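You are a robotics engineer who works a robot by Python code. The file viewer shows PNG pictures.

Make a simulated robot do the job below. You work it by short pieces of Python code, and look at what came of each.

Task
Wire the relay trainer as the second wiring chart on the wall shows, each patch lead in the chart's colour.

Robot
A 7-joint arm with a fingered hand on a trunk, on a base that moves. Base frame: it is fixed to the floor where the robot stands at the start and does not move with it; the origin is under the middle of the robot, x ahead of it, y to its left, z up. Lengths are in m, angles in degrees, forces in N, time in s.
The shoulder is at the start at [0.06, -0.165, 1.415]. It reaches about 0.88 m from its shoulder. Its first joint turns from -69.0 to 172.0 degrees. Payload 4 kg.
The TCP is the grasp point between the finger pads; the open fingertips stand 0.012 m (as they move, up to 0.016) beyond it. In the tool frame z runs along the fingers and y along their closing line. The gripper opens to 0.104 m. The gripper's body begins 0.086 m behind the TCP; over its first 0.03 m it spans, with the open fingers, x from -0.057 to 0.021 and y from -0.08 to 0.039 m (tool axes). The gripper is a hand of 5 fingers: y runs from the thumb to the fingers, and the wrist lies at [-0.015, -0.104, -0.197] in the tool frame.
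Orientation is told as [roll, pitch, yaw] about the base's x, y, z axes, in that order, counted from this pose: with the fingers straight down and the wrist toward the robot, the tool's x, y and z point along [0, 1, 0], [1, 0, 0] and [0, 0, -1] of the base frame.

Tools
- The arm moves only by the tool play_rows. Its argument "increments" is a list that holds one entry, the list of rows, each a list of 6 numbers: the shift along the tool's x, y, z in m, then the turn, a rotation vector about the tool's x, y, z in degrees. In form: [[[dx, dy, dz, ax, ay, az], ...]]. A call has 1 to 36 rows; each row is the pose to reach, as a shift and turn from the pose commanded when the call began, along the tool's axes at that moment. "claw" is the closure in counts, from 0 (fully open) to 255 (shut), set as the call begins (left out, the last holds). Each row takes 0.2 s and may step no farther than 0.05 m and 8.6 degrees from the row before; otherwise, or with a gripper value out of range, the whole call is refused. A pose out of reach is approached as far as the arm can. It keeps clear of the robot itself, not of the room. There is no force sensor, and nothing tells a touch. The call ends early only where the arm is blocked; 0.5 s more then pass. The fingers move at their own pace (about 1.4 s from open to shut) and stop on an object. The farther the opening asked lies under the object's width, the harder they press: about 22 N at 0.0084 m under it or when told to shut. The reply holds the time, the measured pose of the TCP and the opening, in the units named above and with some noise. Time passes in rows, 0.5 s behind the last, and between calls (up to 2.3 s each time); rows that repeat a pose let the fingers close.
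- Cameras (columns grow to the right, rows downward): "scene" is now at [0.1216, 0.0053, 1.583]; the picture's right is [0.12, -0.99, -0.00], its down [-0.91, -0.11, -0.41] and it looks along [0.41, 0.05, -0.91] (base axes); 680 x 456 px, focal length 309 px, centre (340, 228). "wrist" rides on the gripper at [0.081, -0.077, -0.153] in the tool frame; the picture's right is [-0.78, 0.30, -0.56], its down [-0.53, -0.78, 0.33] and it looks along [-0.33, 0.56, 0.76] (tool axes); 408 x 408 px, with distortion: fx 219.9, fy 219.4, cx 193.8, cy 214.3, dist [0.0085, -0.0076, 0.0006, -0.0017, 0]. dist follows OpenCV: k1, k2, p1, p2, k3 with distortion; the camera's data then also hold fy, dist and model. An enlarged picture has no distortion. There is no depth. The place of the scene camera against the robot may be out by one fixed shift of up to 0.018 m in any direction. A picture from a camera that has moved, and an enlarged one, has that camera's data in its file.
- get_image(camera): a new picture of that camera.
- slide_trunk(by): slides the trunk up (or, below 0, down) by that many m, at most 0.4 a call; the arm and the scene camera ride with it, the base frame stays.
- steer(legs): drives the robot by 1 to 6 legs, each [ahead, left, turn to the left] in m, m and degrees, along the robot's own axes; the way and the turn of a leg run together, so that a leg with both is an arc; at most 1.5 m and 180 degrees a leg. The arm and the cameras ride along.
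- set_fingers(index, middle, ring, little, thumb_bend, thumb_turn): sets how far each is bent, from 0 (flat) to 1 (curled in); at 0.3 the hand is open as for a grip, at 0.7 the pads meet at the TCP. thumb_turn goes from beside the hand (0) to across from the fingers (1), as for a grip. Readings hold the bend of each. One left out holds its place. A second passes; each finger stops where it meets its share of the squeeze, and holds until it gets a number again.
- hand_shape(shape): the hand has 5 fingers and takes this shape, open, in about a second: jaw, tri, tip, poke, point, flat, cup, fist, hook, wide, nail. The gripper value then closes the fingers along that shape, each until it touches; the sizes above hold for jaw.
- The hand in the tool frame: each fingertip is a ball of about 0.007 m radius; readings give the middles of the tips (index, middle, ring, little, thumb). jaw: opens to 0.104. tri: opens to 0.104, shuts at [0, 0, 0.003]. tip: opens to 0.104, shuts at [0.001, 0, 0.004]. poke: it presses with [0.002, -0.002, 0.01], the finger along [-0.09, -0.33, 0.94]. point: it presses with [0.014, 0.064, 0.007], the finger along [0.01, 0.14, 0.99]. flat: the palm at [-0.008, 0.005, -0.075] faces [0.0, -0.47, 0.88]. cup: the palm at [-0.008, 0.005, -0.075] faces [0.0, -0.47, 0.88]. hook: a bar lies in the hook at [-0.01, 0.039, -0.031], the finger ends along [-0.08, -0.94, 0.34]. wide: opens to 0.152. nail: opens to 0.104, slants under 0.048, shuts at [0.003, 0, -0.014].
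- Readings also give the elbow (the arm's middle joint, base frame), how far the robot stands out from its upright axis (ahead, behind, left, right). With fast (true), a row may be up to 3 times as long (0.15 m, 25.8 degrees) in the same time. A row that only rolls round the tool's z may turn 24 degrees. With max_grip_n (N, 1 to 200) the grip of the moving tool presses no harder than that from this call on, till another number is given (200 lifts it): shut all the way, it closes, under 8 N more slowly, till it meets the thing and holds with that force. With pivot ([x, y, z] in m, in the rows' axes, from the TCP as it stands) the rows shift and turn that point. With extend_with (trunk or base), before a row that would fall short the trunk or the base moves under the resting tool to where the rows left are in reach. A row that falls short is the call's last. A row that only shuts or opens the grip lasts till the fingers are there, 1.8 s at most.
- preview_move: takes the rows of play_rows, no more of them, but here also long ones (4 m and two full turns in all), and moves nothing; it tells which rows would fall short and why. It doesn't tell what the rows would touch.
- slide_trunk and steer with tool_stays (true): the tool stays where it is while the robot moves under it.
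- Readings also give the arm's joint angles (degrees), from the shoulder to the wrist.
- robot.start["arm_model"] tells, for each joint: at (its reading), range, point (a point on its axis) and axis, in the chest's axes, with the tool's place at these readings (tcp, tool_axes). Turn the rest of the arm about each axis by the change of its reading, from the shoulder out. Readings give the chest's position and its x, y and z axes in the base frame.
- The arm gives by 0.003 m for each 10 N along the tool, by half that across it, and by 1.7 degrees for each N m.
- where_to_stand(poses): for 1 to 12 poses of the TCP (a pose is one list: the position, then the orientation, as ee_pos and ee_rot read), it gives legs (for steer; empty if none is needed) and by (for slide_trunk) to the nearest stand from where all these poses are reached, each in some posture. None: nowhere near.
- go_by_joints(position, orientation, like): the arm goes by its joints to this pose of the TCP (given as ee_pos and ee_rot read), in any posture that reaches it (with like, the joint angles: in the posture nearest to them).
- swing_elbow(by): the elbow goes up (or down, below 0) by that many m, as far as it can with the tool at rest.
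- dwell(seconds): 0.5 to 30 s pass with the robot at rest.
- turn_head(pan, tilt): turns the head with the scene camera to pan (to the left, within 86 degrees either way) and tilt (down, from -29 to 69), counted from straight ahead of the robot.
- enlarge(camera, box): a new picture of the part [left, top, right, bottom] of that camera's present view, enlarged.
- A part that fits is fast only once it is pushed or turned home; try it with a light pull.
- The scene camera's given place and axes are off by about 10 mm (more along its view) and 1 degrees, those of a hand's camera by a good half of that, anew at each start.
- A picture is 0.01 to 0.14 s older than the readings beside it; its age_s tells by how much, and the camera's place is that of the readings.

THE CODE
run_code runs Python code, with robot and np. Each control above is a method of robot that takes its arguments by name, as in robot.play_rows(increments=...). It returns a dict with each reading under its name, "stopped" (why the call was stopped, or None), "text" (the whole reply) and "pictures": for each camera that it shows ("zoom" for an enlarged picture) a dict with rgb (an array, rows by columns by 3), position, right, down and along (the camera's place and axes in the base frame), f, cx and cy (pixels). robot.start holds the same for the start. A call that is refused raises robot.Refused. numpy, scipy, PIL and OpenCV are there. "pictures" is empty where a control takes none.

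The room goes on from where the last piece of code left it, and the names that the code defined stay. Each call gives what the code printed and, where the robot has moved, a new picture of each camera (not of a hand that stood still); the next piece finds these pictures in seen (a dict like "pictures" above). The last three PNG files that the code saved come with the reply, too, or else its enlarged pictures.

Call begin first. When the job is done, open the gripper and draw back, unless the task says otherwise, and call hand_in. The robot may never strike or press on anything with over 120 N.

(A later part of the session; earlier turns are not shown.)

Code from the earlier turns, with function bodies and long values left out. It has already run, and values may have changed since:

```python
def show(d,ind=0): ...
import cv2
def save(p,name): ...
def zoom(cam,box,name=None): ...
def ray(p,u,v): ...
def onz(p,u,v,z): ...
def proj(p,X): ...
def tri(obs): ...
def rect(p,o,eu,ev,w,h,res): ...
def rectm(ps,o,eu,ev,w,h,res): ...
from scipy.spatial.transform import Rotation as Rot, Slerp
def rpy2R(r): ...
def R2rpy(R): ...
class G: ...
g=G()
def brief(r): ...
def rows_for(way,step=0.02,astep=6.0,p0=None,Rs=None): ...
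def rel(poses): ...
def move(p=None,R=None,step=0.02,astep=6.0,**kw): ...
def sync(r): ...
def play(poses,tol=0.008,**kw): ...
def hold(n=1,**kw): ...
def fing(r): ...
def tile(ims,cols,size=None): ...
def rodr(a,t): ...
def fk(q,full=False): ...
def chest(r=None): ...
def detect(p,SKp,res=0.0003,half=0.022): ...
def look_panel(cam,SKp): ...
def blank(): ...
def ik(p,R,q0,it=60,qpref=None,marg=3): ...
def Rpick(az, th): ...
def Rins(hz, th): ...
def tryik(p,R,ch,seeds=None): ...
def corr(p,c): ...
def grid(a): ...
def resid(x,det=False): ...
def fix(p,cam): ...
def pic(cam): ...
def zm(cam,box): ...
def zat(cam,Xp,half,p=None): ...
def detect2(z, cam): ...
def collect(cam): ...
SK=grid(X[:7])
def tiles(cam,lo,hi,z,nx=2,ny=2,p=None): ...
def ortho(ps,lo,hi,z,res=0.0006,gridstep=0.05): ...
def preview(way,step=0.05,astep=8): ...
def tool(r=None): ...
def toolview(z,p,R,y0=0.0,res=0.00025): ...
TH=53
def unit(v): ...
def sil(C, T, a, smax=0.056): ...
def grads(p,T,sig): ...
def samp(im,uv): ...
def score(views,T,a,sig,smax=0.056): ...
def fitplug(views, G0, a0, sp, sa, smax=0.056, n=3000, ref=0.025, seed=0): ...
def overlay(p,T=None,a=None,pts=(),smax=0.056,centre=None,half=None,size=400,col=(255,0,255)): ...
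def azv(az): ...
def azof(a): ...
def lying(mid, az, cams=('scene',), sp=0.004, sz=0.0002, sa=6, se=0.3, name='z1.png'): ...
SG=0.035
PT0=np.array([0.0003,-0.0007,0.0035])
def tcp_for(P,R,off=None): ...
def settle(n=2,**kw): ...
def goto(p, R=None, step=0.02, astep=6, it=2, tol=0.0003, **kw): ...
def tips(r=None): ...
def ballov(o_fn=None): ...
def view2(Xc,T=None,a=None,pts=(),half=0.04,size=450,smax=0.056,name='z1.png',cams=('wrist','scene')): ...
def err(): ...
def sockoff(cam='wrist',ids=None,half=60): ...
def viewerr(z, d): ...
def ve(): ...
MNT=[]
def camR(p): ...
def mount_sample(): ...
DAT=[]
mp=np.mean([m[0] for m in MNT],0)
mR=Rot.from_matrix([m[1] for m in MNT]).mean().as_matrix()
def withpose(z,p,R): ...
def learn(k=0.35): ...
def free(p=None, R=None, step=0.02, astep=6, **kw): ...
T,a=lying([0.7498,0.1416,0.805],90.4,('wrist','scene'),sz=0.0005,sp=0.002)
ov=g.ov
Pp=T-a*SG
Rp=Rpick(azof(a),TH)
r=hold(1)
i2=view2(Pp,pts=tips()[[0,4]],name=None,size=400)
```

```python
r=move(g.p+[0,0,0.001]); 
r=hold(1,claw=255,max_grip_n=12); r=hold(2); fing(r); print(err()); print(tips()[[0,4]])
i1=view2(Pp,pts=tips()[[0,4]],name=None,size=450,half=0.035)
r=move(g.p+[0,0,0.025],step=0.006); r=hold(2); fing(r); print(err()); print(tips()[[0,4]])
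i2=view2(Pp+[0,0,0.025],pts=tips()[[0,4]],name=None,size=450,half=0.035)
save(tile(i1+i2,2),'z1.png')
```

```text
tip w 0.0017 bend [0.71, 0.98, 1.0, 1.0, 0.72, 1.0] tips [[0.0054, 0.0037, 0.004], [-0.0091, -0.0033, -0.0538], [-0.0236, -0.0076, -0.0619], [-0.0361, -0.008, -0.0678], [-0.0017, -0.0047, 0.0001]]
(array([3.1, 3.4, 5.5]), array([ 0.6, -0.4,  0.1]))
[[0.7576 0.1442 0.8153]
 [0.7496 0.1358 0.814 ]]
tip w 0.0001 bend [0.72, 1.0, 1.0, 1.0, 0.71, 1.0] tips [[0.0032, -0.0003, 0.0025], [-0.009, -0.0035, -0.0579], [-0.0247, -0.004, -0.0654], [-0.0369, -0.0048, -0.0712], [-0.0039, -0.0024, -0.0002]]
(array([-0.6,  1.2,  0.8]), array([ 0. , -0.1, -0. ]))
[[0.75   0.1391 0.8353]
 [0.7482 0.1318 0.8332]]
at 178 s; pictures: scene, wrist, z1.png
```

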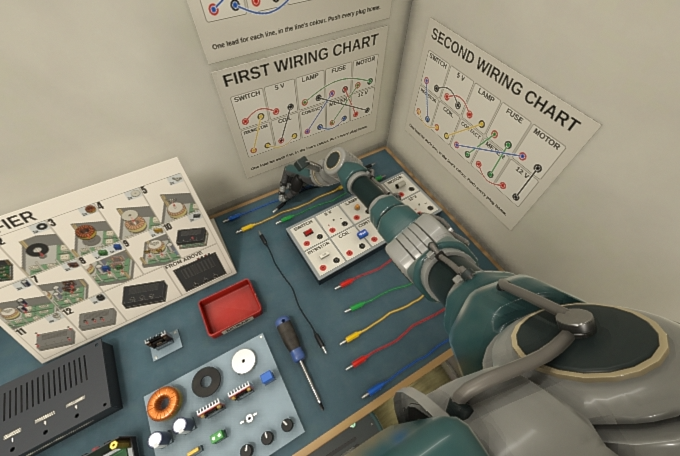

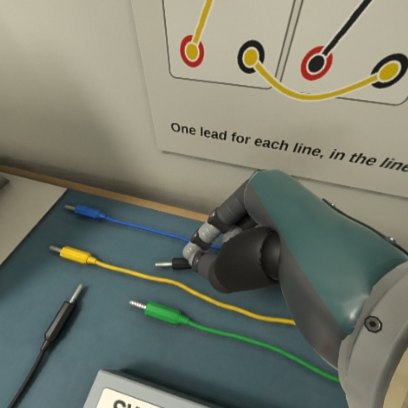

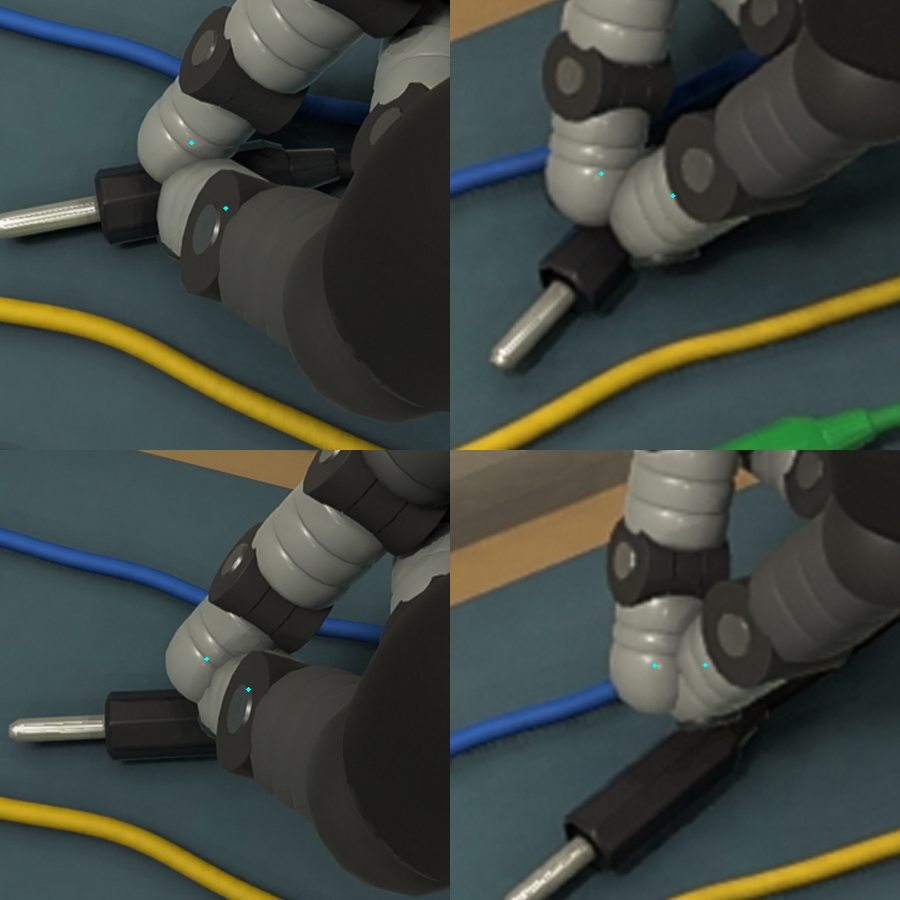

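```python
free(g.p+[0,0,0.08],claw=213)
for th in (53,62,90):
    R=Rpick(90,th); P=np.array([0.41,0.185,0.83])
    if th==53: free(tcp_for(P+[0,0,0.08],R),R)
    free(tcp_for(P,R),R); free(tcp_for([P[0],P[1],0.814],R),R,step=0.01)
    out=[]
    for z in (0.812,0.810,0.808,0.806,0.804):
        r=move(tcp_for([P[0],P[1],z],R),R); t=tips(); out.append((z,round(float((tool()[0]+tool()[1]@PT0)[2]),4),t[[0,4],2].round(4).tolist(),r['fingertips'][0],r['fingertips'][4]))
        if z==0.806:
            v=zat('scene',[0.41,0.16,0.81],45); save(v,'z%d.png'%th)
    print(th); [print(o) for o in out]
    move(tcp_for(P,R),R)
```

```text
53
(0.812, 0.8123, [0.8115, 0.8125], [0.0001, 0.0152, 0.0043], [-0.0002, -0.0165, 0.0028])
(0.81, 0.8105, [0.8096, 0.8109], [0.0001, 0.0152, 0.0043], [-0.0002, -0.0165, 0.0028])
(0.808, 0.8107, [0.8099, 0.8122], [0.0001, 0.0152, 0.0043], [0.0012, -0.0165, 0.0023])
(0.806, 0.8104, [0.8099, 0.8114], [0.0008, 0.0152, 0.0045], [0.0013, -0.0163, 0.003])
(0.804, 0.8093, [0.8087, 0.81], [0.0002, 0.0166, 0.0041], [0.0011, -0.0176, 0.0033])
62
(0.812, 0.8125, [0.8118, 0.8134], [0.0002, 0.0166, 0.0041], [0.0003, -0.0155, 0.0025])
(0.81, 0.8098, [0.8091, 0.8107], [0.0002, 0.0166, 0.0041], [0.0003, -0.0155, 0.0025])
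(0.808, 0.8102, [0.8095, 0.811], [0.0002, 0.0166, 0.0041], [0.0004, -0.0172, 0.0026])
(0.806, 0.8098, [0.8092, 0.8103], [0.0002, 0.0166, 0.0041], [-0.0001, -0.0164, 0.0027])
(0.804, 0.8096, [0.809, 0.8102], [0.0002, 0.0166, 0.0041], [0.0009, -0.0166, 0.0031])
90
(0.812, 0.8116, [0.8115, 0.8114], [-0.0002, 0.0153, 0.0037], [-0.0007, -0.0162, 0.0036])
(0.81, 0.8095, [0.8094, 0.8093], [-0.0002, 0.0153, 0.0037], [-0.0007, -0.0162, 0.0036])
(0.808, 0.8091, [0.809, 0.8089], [-0.0002, 0.0153, 0.0037], [-0.0007, -0.0162, 0.0036])
(0.806, 0.8089, [0.8087, 0.809], [-0.0002, 0.0153, 0.0037], [0.0002, -0.0178, 0.0034])
(0.804, 0.8088, [0.8082, 0.8089], [0.0011, 0.0153, 0.0041], [0.0002, -0.0178, 0.0034])
at 202 s; pictures: scene, wrist, z53.png, z62.png, z90.png
```

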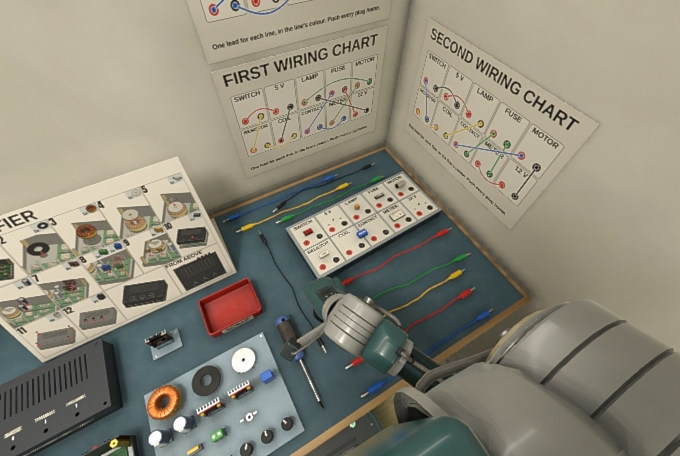

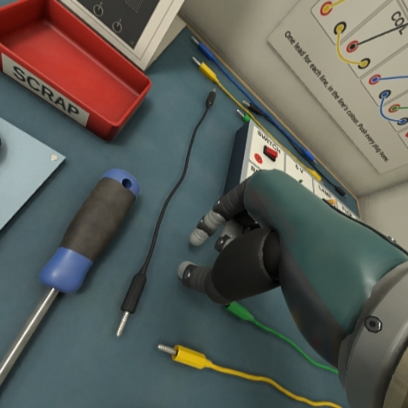

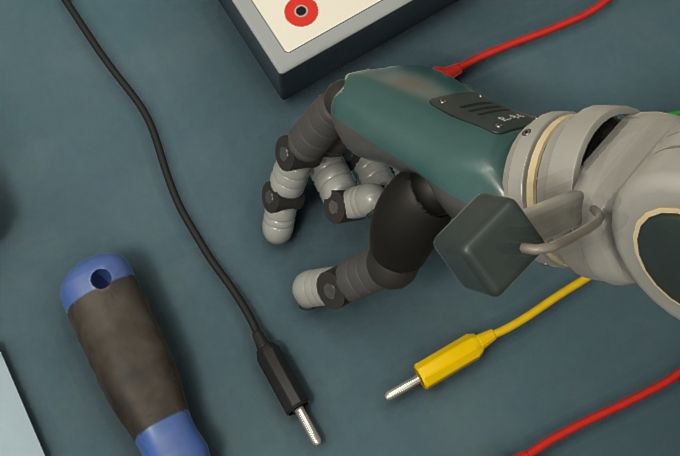

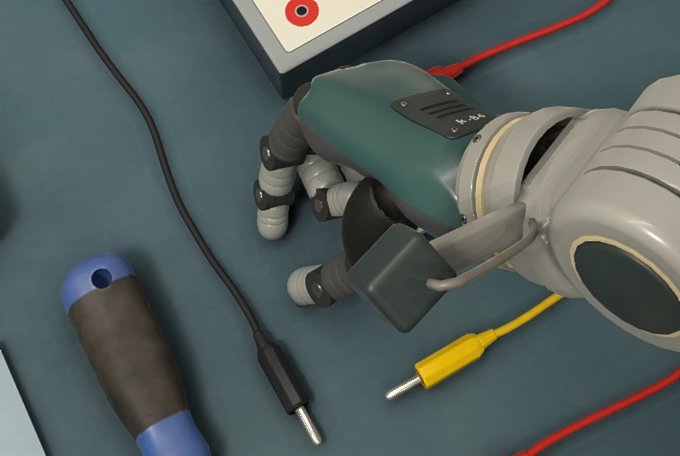

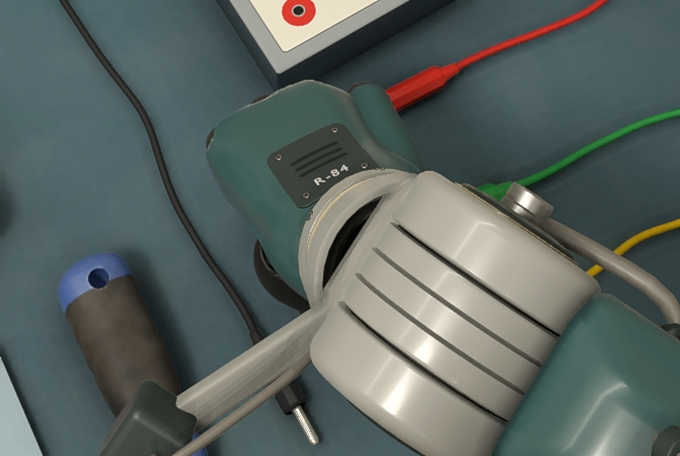

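```python
Rp=Rpick(87,TH); Pp=np.array([0.3925,0.098,0.8100])
free(tcp_for([0.40,0.15,0.87],Rp),Rp,claw=205)
r=free(tcp_for(Pp+[-0.03,-0.045,0.06],Rp),Rp); brief(r)
T,a=lying([0.3925,0.103,0.805],87,('wrist','scene'),sz=0.0005,sp=0.002); ov=g.ov
Pp=T-a*SG; Pp[2]=0.8098; Rp=Rpick(azof(a),TH)
free(tcp_for(Pp+[0,0,0.03],Rp),Rp)
r=free(tcp_for(Pp+[0,0,0.010],Rp),Rp,step=0.01); print(err())
r=move(tcp_for(Pp,Rp),Rp,step=0.004); r=hold(1); print(err()); fing(r); print(tips()[[0,4]])
ims=[]
def snap(): 
    ims.extend(view2(Pp,pts=tips()[[0,4]],name=None,size=380,half=0.03))
snap()
for c in (220,229,238):
    r=hold(3,claw=c,max_grip_n=6); print(c,err()); fing(r); snap()
save(tile(ims[0::2]+ims[1::2],4),'z1.png')
```

```text
t 207.1 pos [0.3625, 0.0515, 0.8719] rot [37.1, 0.2, -2.9] w 0.02 q [-59.4, 77.5, 0.1, 117.2, 73.4, 6.3, 25.9] elb [0.0769, -0.1926, 1.263] stop None
tip [0.395  0.1326 0.8055] pinch [0.3933 0.0977 0.8055] az 87.1 el 0.0 [3.47 3.44]
(array([-1.3, -0.5, -0.8]), array([-0.1,  0.1,  0. ]))
(array([ 0.4, -1.8,  0.9]), array([-0.2, -0.2,  0. ]))
tip w 0.02 bend [0.62, 0.93, 0.95, 0.96, 0.62, 1.0] tips [[0.0011, 0.016, 0.0039], [-0.0089, -0.0036, -0.0461], [-0.0246, -0.0065, -0.0565], [-0.0361, -0.0078, -0.062], [-0.0003, -0.018, 0.0034]]
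[[0.4104 0.0959 0.8109]
 [0.3763 0.0962 0.8103]]
220 (array([ 0.3, -1.7,  0.9]), array([-0.2, -0.2,  0. ]))
tip w 0.0173 bend [0.65, 0.93, 0.95, 0.96, 0.64, 1.0] tips [[0.0013, 0.0142, 0.003], [-0.0089, -0.0036, -0.0461], [-0.0247, -0.0065, -0.0549], [-0.0361, -0.0078, -0.062], [0.0004, -0.014, 0.002]]
229 (array([ 0.4, -1.8,  1.3]), array([-0.2, -0.2,  0. ]))
tip w 0.0099 bend [0.67, 0.96, 0.98, 0.99, 0.67, 1.0] tips [[0.001, 0.0108, 0.0037], [-0.0081, -0.0031, -0.0522], [-0.0245, -0.0069, -0.0595], [-0.0357, -0.0073, -0.0659], [-0.0002, -0.0101, 0.0036]]
238 (array([ 0.4, -2. ,  1.3]), array([-0.2, -0.2,  0. ]))
tip w 0.0087 bend [0.67, 0.98, 0.99, 1.0, 0.67, 1.0] tips [[0.0008, 0.0098, 0.0042], [-0.0081, -0.0032, -0.0547], [-0.0253, -0.0062, -0.0618], [-0.0372, -0.0056, -0.0672], [-0.0002, -0.0102, 0.002]]
at 215 s; pictures: scene, wrist, z1.png
```

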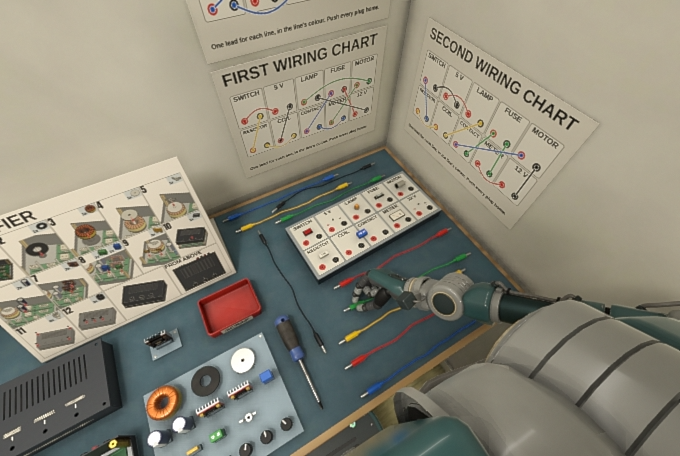

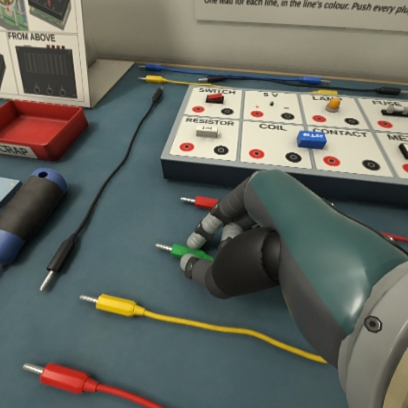

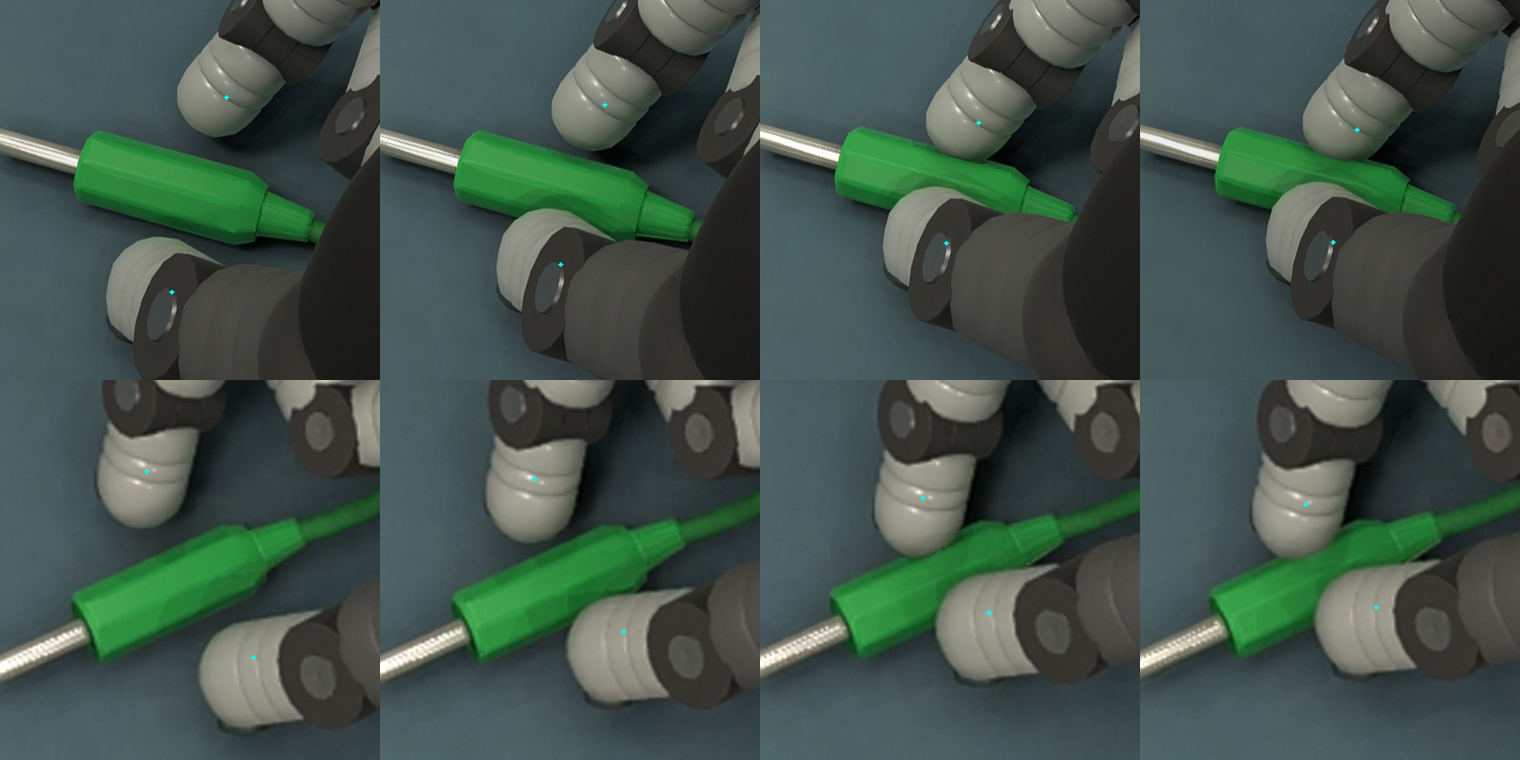

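```python
ims=[]
for dz in (0.008,0.02):
    r=move(g.p+[0,0,dz],step=0.004); r=hold(2); fing(r)
    Pc=tool()[0]+tool()[1]@PT0
    ims.extend(view2(Pc,pts=tips()[[0,4]],name=None,size=450,half=0.04))
save(tile(ims[0::2]+ims[1::2],2),'z1.png')
```

```text
tip w 0.0068 bend [0.66, 0.93, 0.95, 0.96, 0.67, 1.0] tips [[0.0008, 0.0098, 0.0042], [-0.0092, -0.0035, -0.0479], [-0.0252, -0.0078, -0.0551], [-0.0356, -0.0083, -0.0621], [0.0002, -0.0106, 0.0034]]
tip w 0.0068 bend [0.66, 0.93, 0.95, 0.96, 0.67, 1.0] tips [[0.0008, 0.0098, 0.0042], [-0.0084, -0.0045, -0.0473], [-0.0252, -0.0078, -0.0551], [-0.0356, -0.0083, -0.0621], [0.0006, -0.0119, 0.0033]]
at 218 s; pictures: scene, wrist, z1.png
```

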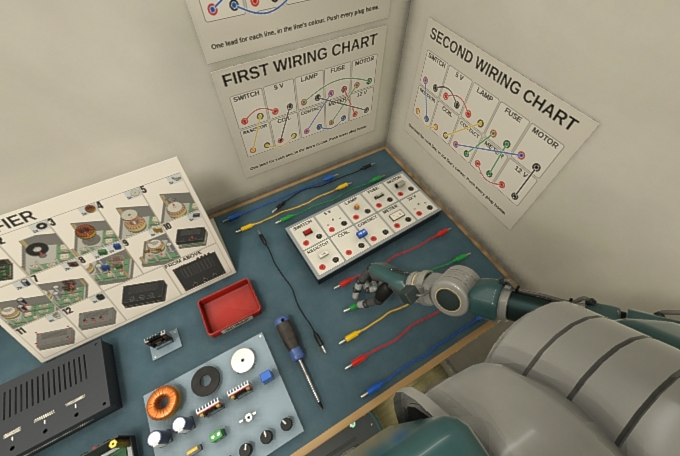

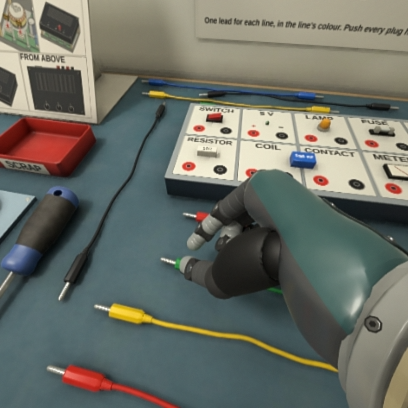

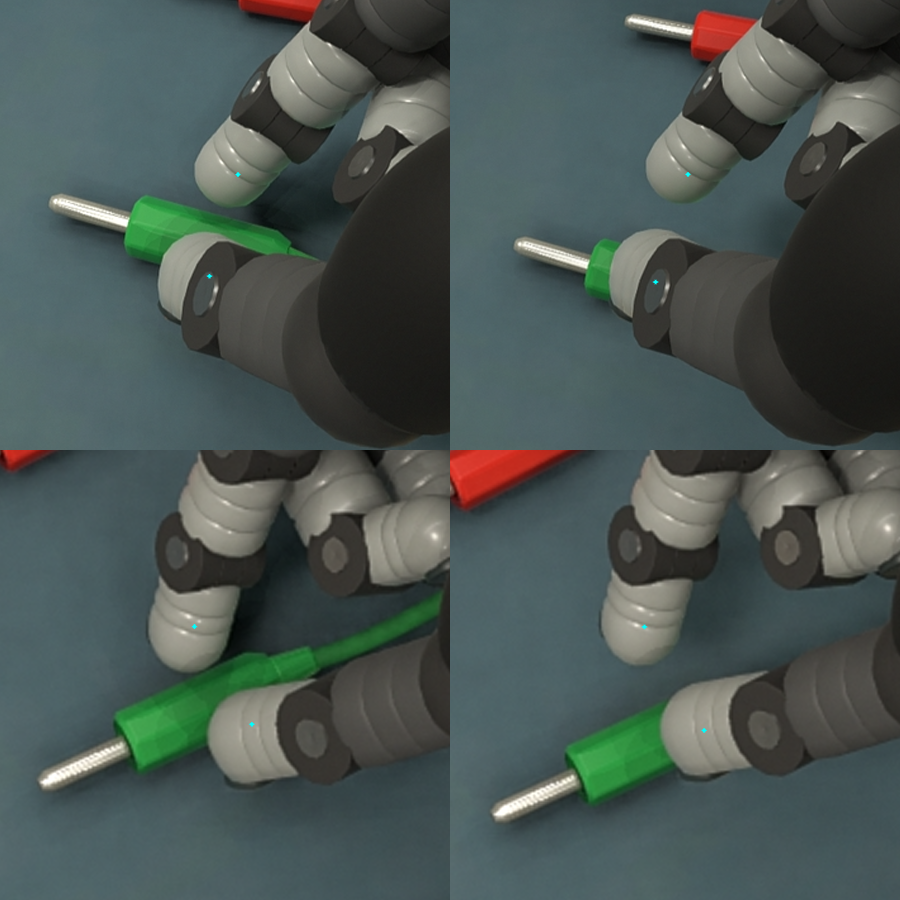

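```python
PN=np.array([0.003,-0.0005,-0.0143])
free(g.p+[0,0,0.04])
r=robot.hand_shape(shape='nail'); r=hold(3,claw=204,max_grip_n=5); fing(r)
TH=66
Rp=Rpick(87,TH)
r=free(tcp_for(Pp+[-0.03,-0.045,0.07],Rp,PN),Rp); brief(r)
T,a=lying([0.3925,0.103,0.805],87,('wrist','scene'),sz=0.0005,sp=0.002); ov=g.ov
Pp=T-a*SG; Pp[2]=0.8080; Rp=Rpick(azof(a),TH)
free(tcp_for(Pp+[0,0,0.03],Rp,PN),Rp)
r=free(tcp_for(Pp+[0,0,0.010],Rp,PN),Rp,step=0.01); print(err())
r=move(tcp_for(Pp,Rp,PN),Rp,step=0.004); r=hold(1); print(err()); fing(r); print(tips()[[0,4]])
ims=[]
snap()
r=hold(1,claw=255,max_grip_n=5); r=hold(3); print(err()); fing(r); print(tips()[[0,4]]); snap()
for dz in (0.008,0.02):
    r=move(g.p+[0,0,dz],step=0.008); r=hold(2); fing(r)
    Pc=tool()[0]+tool()[1]@PN
    ims.extend(view2(Pc,pts=tips()[[0,4]],name=None,size=380,half=0.035))
save(tile(ims[0::2]+ims[1::2],4),'z1.png')
```

```text
nail w 0.0201 bend [0.72, 0.93, 0.95, 0.96, 0.5, 1.0] tips [[0.0026, 0.0183, -0.0137], [-0.0095, -0.0036, -0.0457], [-0.0252, -0.0078, -0.0551], [-0.0372, -0.0076, -0.063], [0.0028, -0.018, -0.015]]
t 224.7 pos [0.3655, 0.0559, 0.866] rot [24.0, -0.1, -3.0] w 0.0201 q [-51.3, 50.8, 9.2, 124.0, 45.3, -26.3, 29.2] elb [-0.0209, -0.1268, 1.1659] stop None
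tip [0.395  0.1325 0.8054] pinch [0.3933 0.0976 0.8054] az 87.3 el 0.0 [3.37 3.36]
(array([-0.5, -0.3, -0.7]), array([-0. , -0.1, -0.2]))
(array([-0.4, -0. ,  0.6]), array([-0. , -0.1, -0.3]))
nail w 0.0206 bend [0.72, 0.93, 0.95, 0.96, 0.5, 1.0] tips [[0.0026, 0.0183, -0.0137], [-0.0095, -0.0036, -0.0457], [-0.0252, -0.0078, -0.0551], [-0.0372, -0.0076, -0.063], [0.0037, -0.0177, -0.0156]]
[[0.4117 0.0965 0.8079]
 [0.3757 0.0986 0.81  ]]
(array([-0.4,  0.3,  0.1]), array([-0. , -0.1,  0.2]))
nail w 0.0066 bend [0.75, 0.98, 1.0, 1.0, 0.5, 1.0] tips [[0.0041, 0.0091, -0.014], [-0.0095, -0.0046, -0.0534], [-0.0252, -0.007, -0.0615], [-0.0357, -0.007, -0.0673], [0.0028, -0.0133, -0.0156]]
[[0.4026 0.0986 0.8083]
 [0.3801 0.0977 0.8092]]
nail w 0.0059 bend [0.75, 0.97, 0.99, 1.0, 0.5, 1.0] tips [[0.0036, 0.0089, -0.0129], [-0.0085, -0.0028, -0.0542], [-0.0239, -0.0054, -0.0625], [-0.0359, -0.0068, -0.0666], [0.0026, -0.0122, -0.015]]
nail w 0.0059 bend [0.75, 0.97, 0.99, 1.0, 0.5, 1.0] tips [[0.0036, 0.0089, -0.0129], [-0.0085, -0.0028, -0.0542], [-0.0239, -0.0054, -0.0625], [-0.0359, -0.0068, -0.0666], [0.0026, -0.0122, -0.015]]
at 234 s; pictures: scene, wrist, z1.png
```

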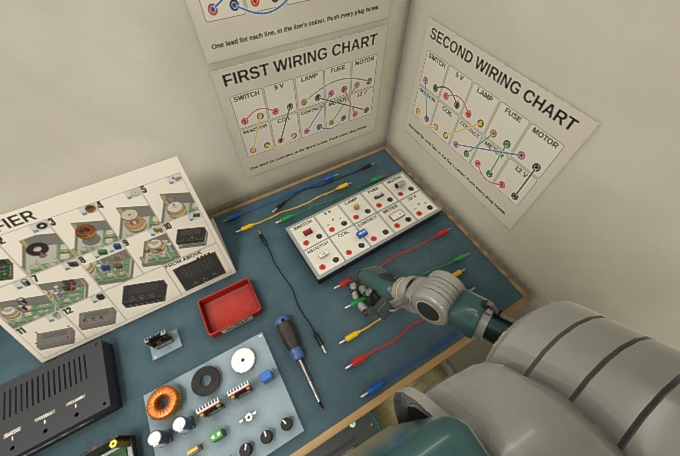

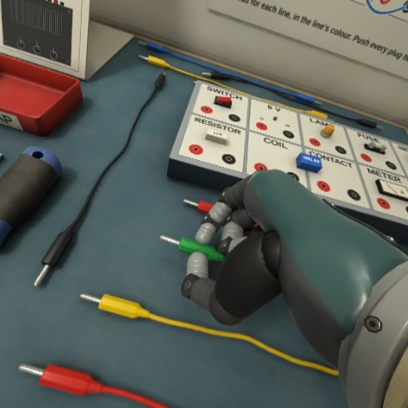

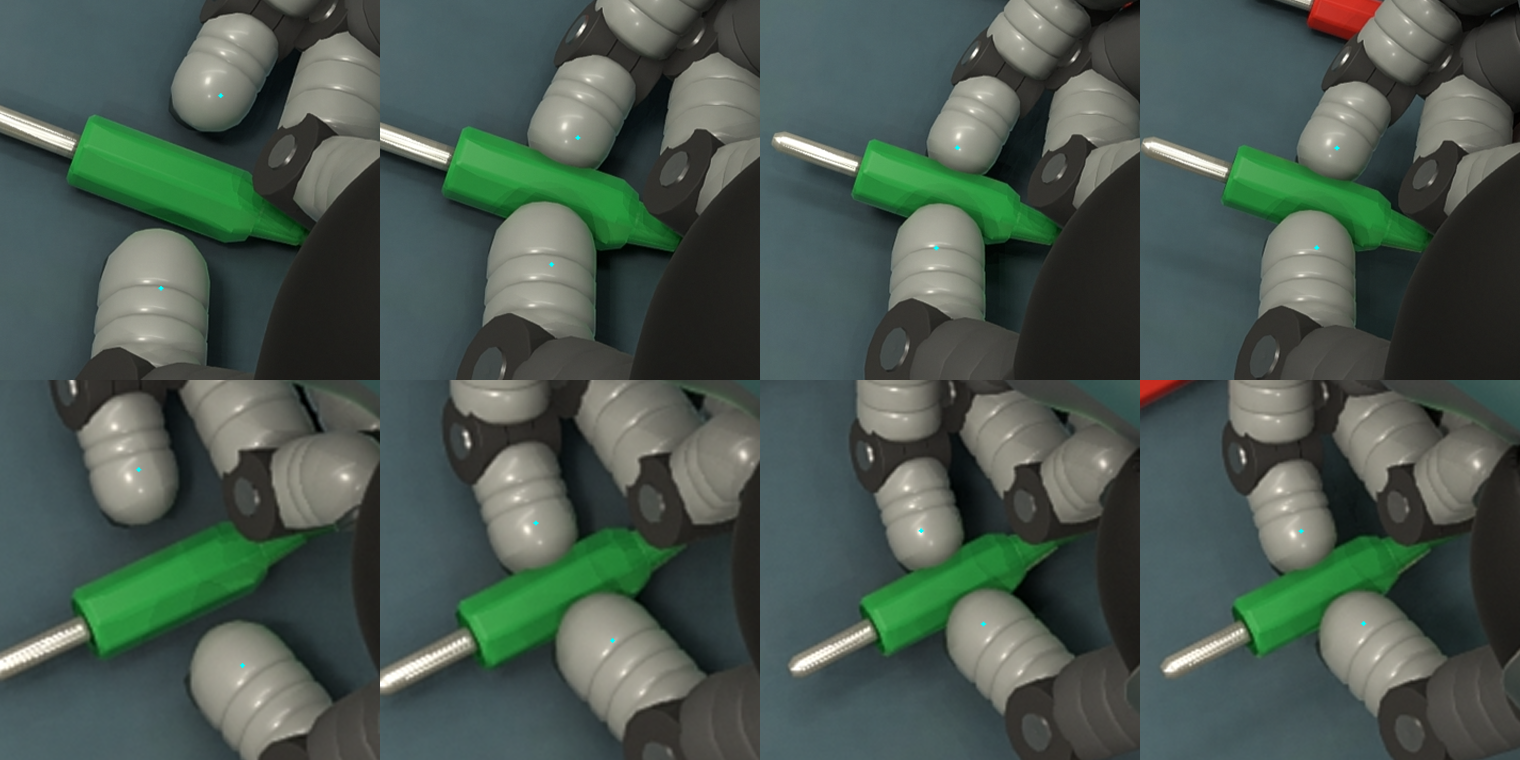

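```python
def inhand(th=None,cams=('wrist','scene'),off=None,smax=0.029,name='z1.png',sp=0.002,sa=5,half=0.035,sg=None,size=420):
    pm,Rm=tool(); off=PN if off is None else off
    if th is None: Gt,at=g.Gt,g.at
    else:
        at=np.array([np.sin(np.radians(th)),0,np.cos(np.radians(th))]); Gt=off+at*((sg or SG)-0.025)+0.002*np.array([-at[2],0,at[0]])
    G0=pm+Rm@Gt; a0=Rm@at; n1=Rm[:,1]; n2=np.cross(a0,n1)
    vs=[zat(cm,G0,38 if cm=='scene' else 52) for cm in cams]
    T,a,sc=fitplug(vs,G0,a0,np.stack([a0*sp,n1*sp,n2*sp],1),np.stack([n1,n2],1)*np.radians(sa),smax=smax)
    g.at=Rm.T@a; g.Tt=Rm.T@(T-pm); g.Gt=g.Tt-g.at*0.025
    print('tip',T,'axis',a,'| tool tip',g.Tt,'theta %.1f side %.1f'%(np.degrees(np.arctan2(g.at[0],g.at[2])),np.degrees(np.arcsin(g.at[1]))),'pinch at %.4f'%((g.Tt-off)@g.at),'off axis',((g.Tt-off)-((g.Tt-off)@g.at)*g.at).round(4),sc)
    g.ov=[overlay(v,T,a,smax=smax,half=half,size=size) for v in vs]; g.vs=vs
    if name: save(tile(g.ov,len(vs)),name)
    return T,a
T,a=inhand(66)
pm,Rm=tool()
a_=zat('wrist',pm+Rm@[0.005,-0.005,-0.04],95); b_=zat('scene',pm+Rm@[0.005,-0.015,-0.06],50)
k=2
save(tile([cv2.resize(a_['rgb'],None,fx=k,fy=k,interpolation=cv2.INTER_CUBIC)],1),'z2.png')
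save(cv2.resize(b_['rgb'],None,fx=k,fy=k,interpolation=cv2.INTER_CUBIC),'z3.png')
```

```text
tip [0.3926 0.1324 0.8323] axis [ 0.0218  0.9997 -0.0141] | tool tip [ 0.0338 -0.0031  0.0035] theta 65.0 side -1.3 pinch at 0.0355 off axis [-0.0014 -0.0018  0.0028] [3.68 3.26]
at 234 s; pictures: z1.png, z2.png, z3.png
```

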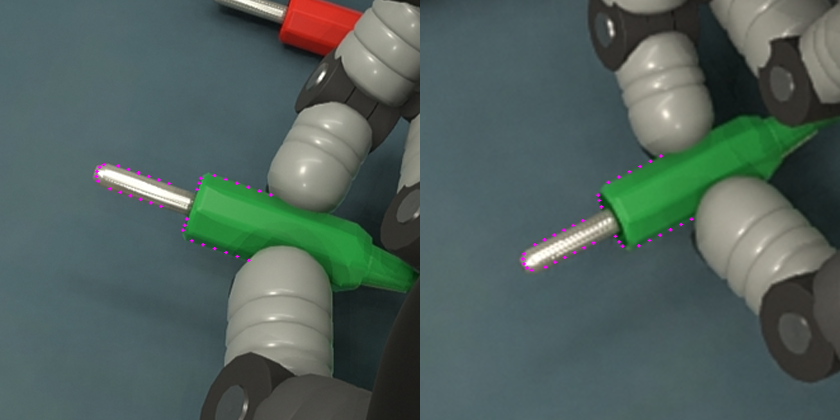

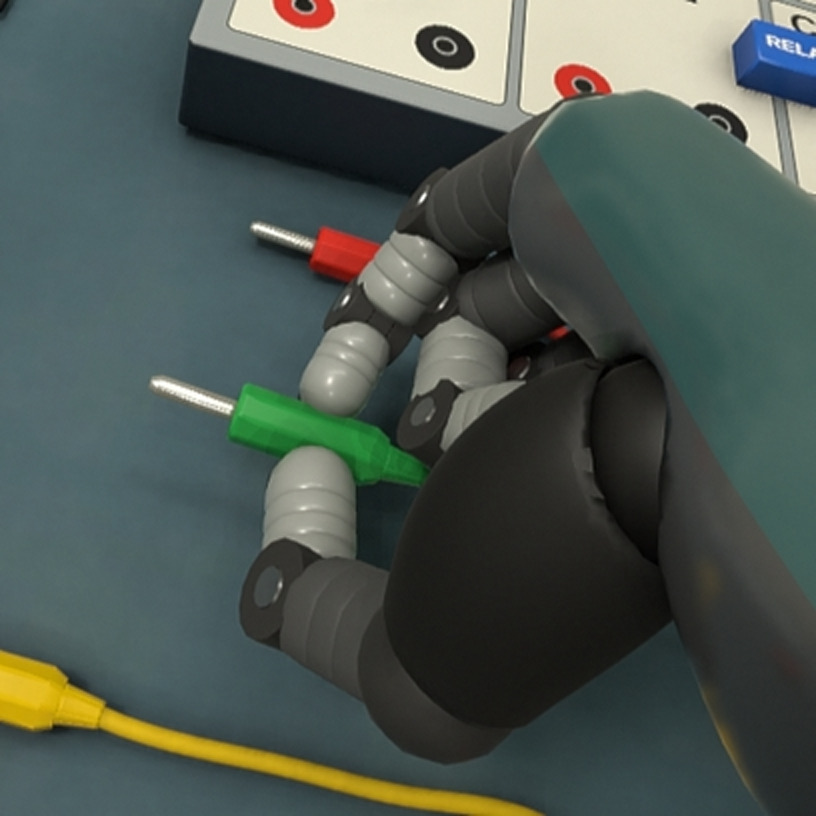

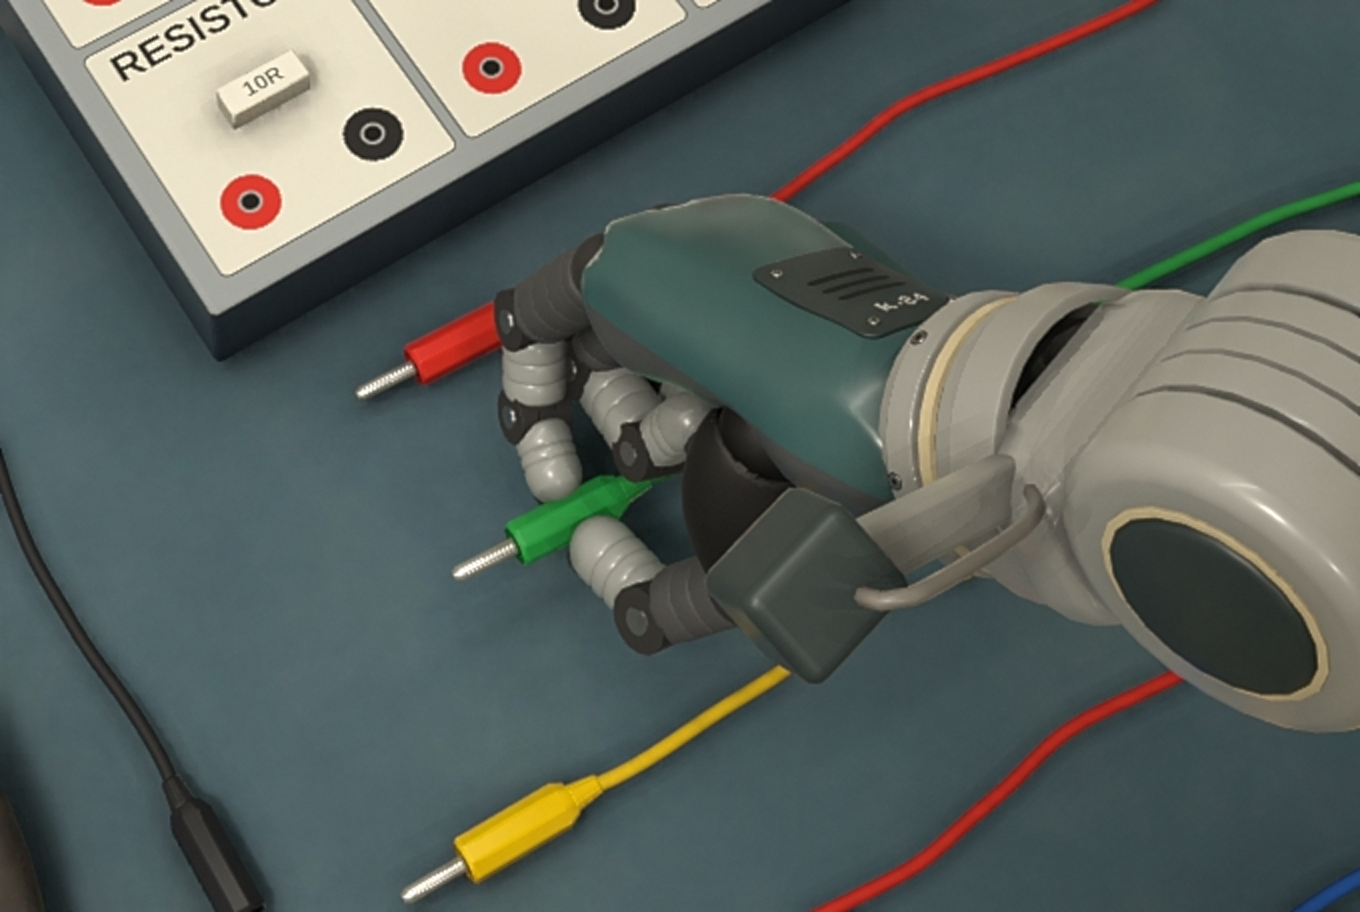

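```python
for nm,u1,u2 in [('thumb IP',(268,588),(638,621)),('idx DIP',(346,298),(511,416)),('idx PIP',(422,198),(510,318)),('mid DIP',(424,412),(629,453))]:
    X_,e=tri([(a_,u1[0]/2,u1[1]/2),(b_,u2[0]/2,u2[1]/2)]); print(nm,Rm.T@(X_-pm),e)
ims=[]
for F in (8,12,17):
    r=hold(5,claw=255,max_grip_n=F); print(F); fing(r)
    inhand(name=None,size=380); ims+=g.ov
save(tile(ims[0::2]+ims[1::2],3),'z1.png')
```

```text
thumb IP [ 0.0085 -0.0358 -0.02  ] [0.0, 0.0]
idx DIP [ 0.0104  0.0247 -0.0168] [0.0004, 0.0004]
idx PIP [ 0.0111  0.0415 -0.0358] [0.0, 0.0]
mid DIP [-0.0009 -0.001  -0.0366] [0.0002, 0.0002]
8
nail w 0.0056 bend [0.75, 0.97, 0.99, 1.0, 0.5, 1.0] tips [[0.0044, 0.0095, -0.0124], [-0.0085, -0.0028, -0.0542], [-0.0239, -0.0054, -0.0625], [-0.0359, -0.0068, -0.0666], [0.0026, -0.0122, -0.015]]
tip [0.3934 0.1325 0.8324] axis [ 0.0449  0.999  -0.0036] | tool tip [ 0.034  -0.0024  0.0035] theta 65.6 side 0.1 pinch at 0.0356 off axis [-0.0014 -0.0019  0.0031] [3.67 3.24]
12
nail w 0.0051 bend [0.75, 1.0, 1.0, 1.0, 0.5, 1.0] tips [[0.0034, 0.0082, -0.013], [-0.0088, -0.0025, -0.0578], [-0.0241, -0.0046, -0.0636], [-0.0363, -0.0065, -0.0688], [0.003, -0.0119, -0.0153]]
tip [0.3929 0.1326 0.832 ] axis [ 0.0326  0.9995 -0.0047] | tool tip [ 0.0339 -0.0029  0.0038] theta 65.5 side -0.6 pinch at 0.0356 off axis [-0.0016 -0.002   0.0034] [3.75 3.07]
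17
nail w 0.0048 bend [0.75, 1.0, 1.0, 1.0, 0.5, 1.0] tips [[0.0034, 0.0082, -0.013], [-0.0092, -0.0018, -0.0587], [-0.0251, -0.0038, -0.0647], [-0.0365, -0.0059, -0.0707], [0.003, -0.0119, -0.0153]]
tip [0.3939 0.1327 0.8327] axis [0.06   0.9982 0.0087] | tool tip [ 0.0343 -0.002   0.0033] theta 66.3 side 0.9 pinch at 0.0357 off axis [-0.0014 -0.002   0.0032] [3.62 3.08]
at 238 s; pictures: scene, wrist, z1.png
```

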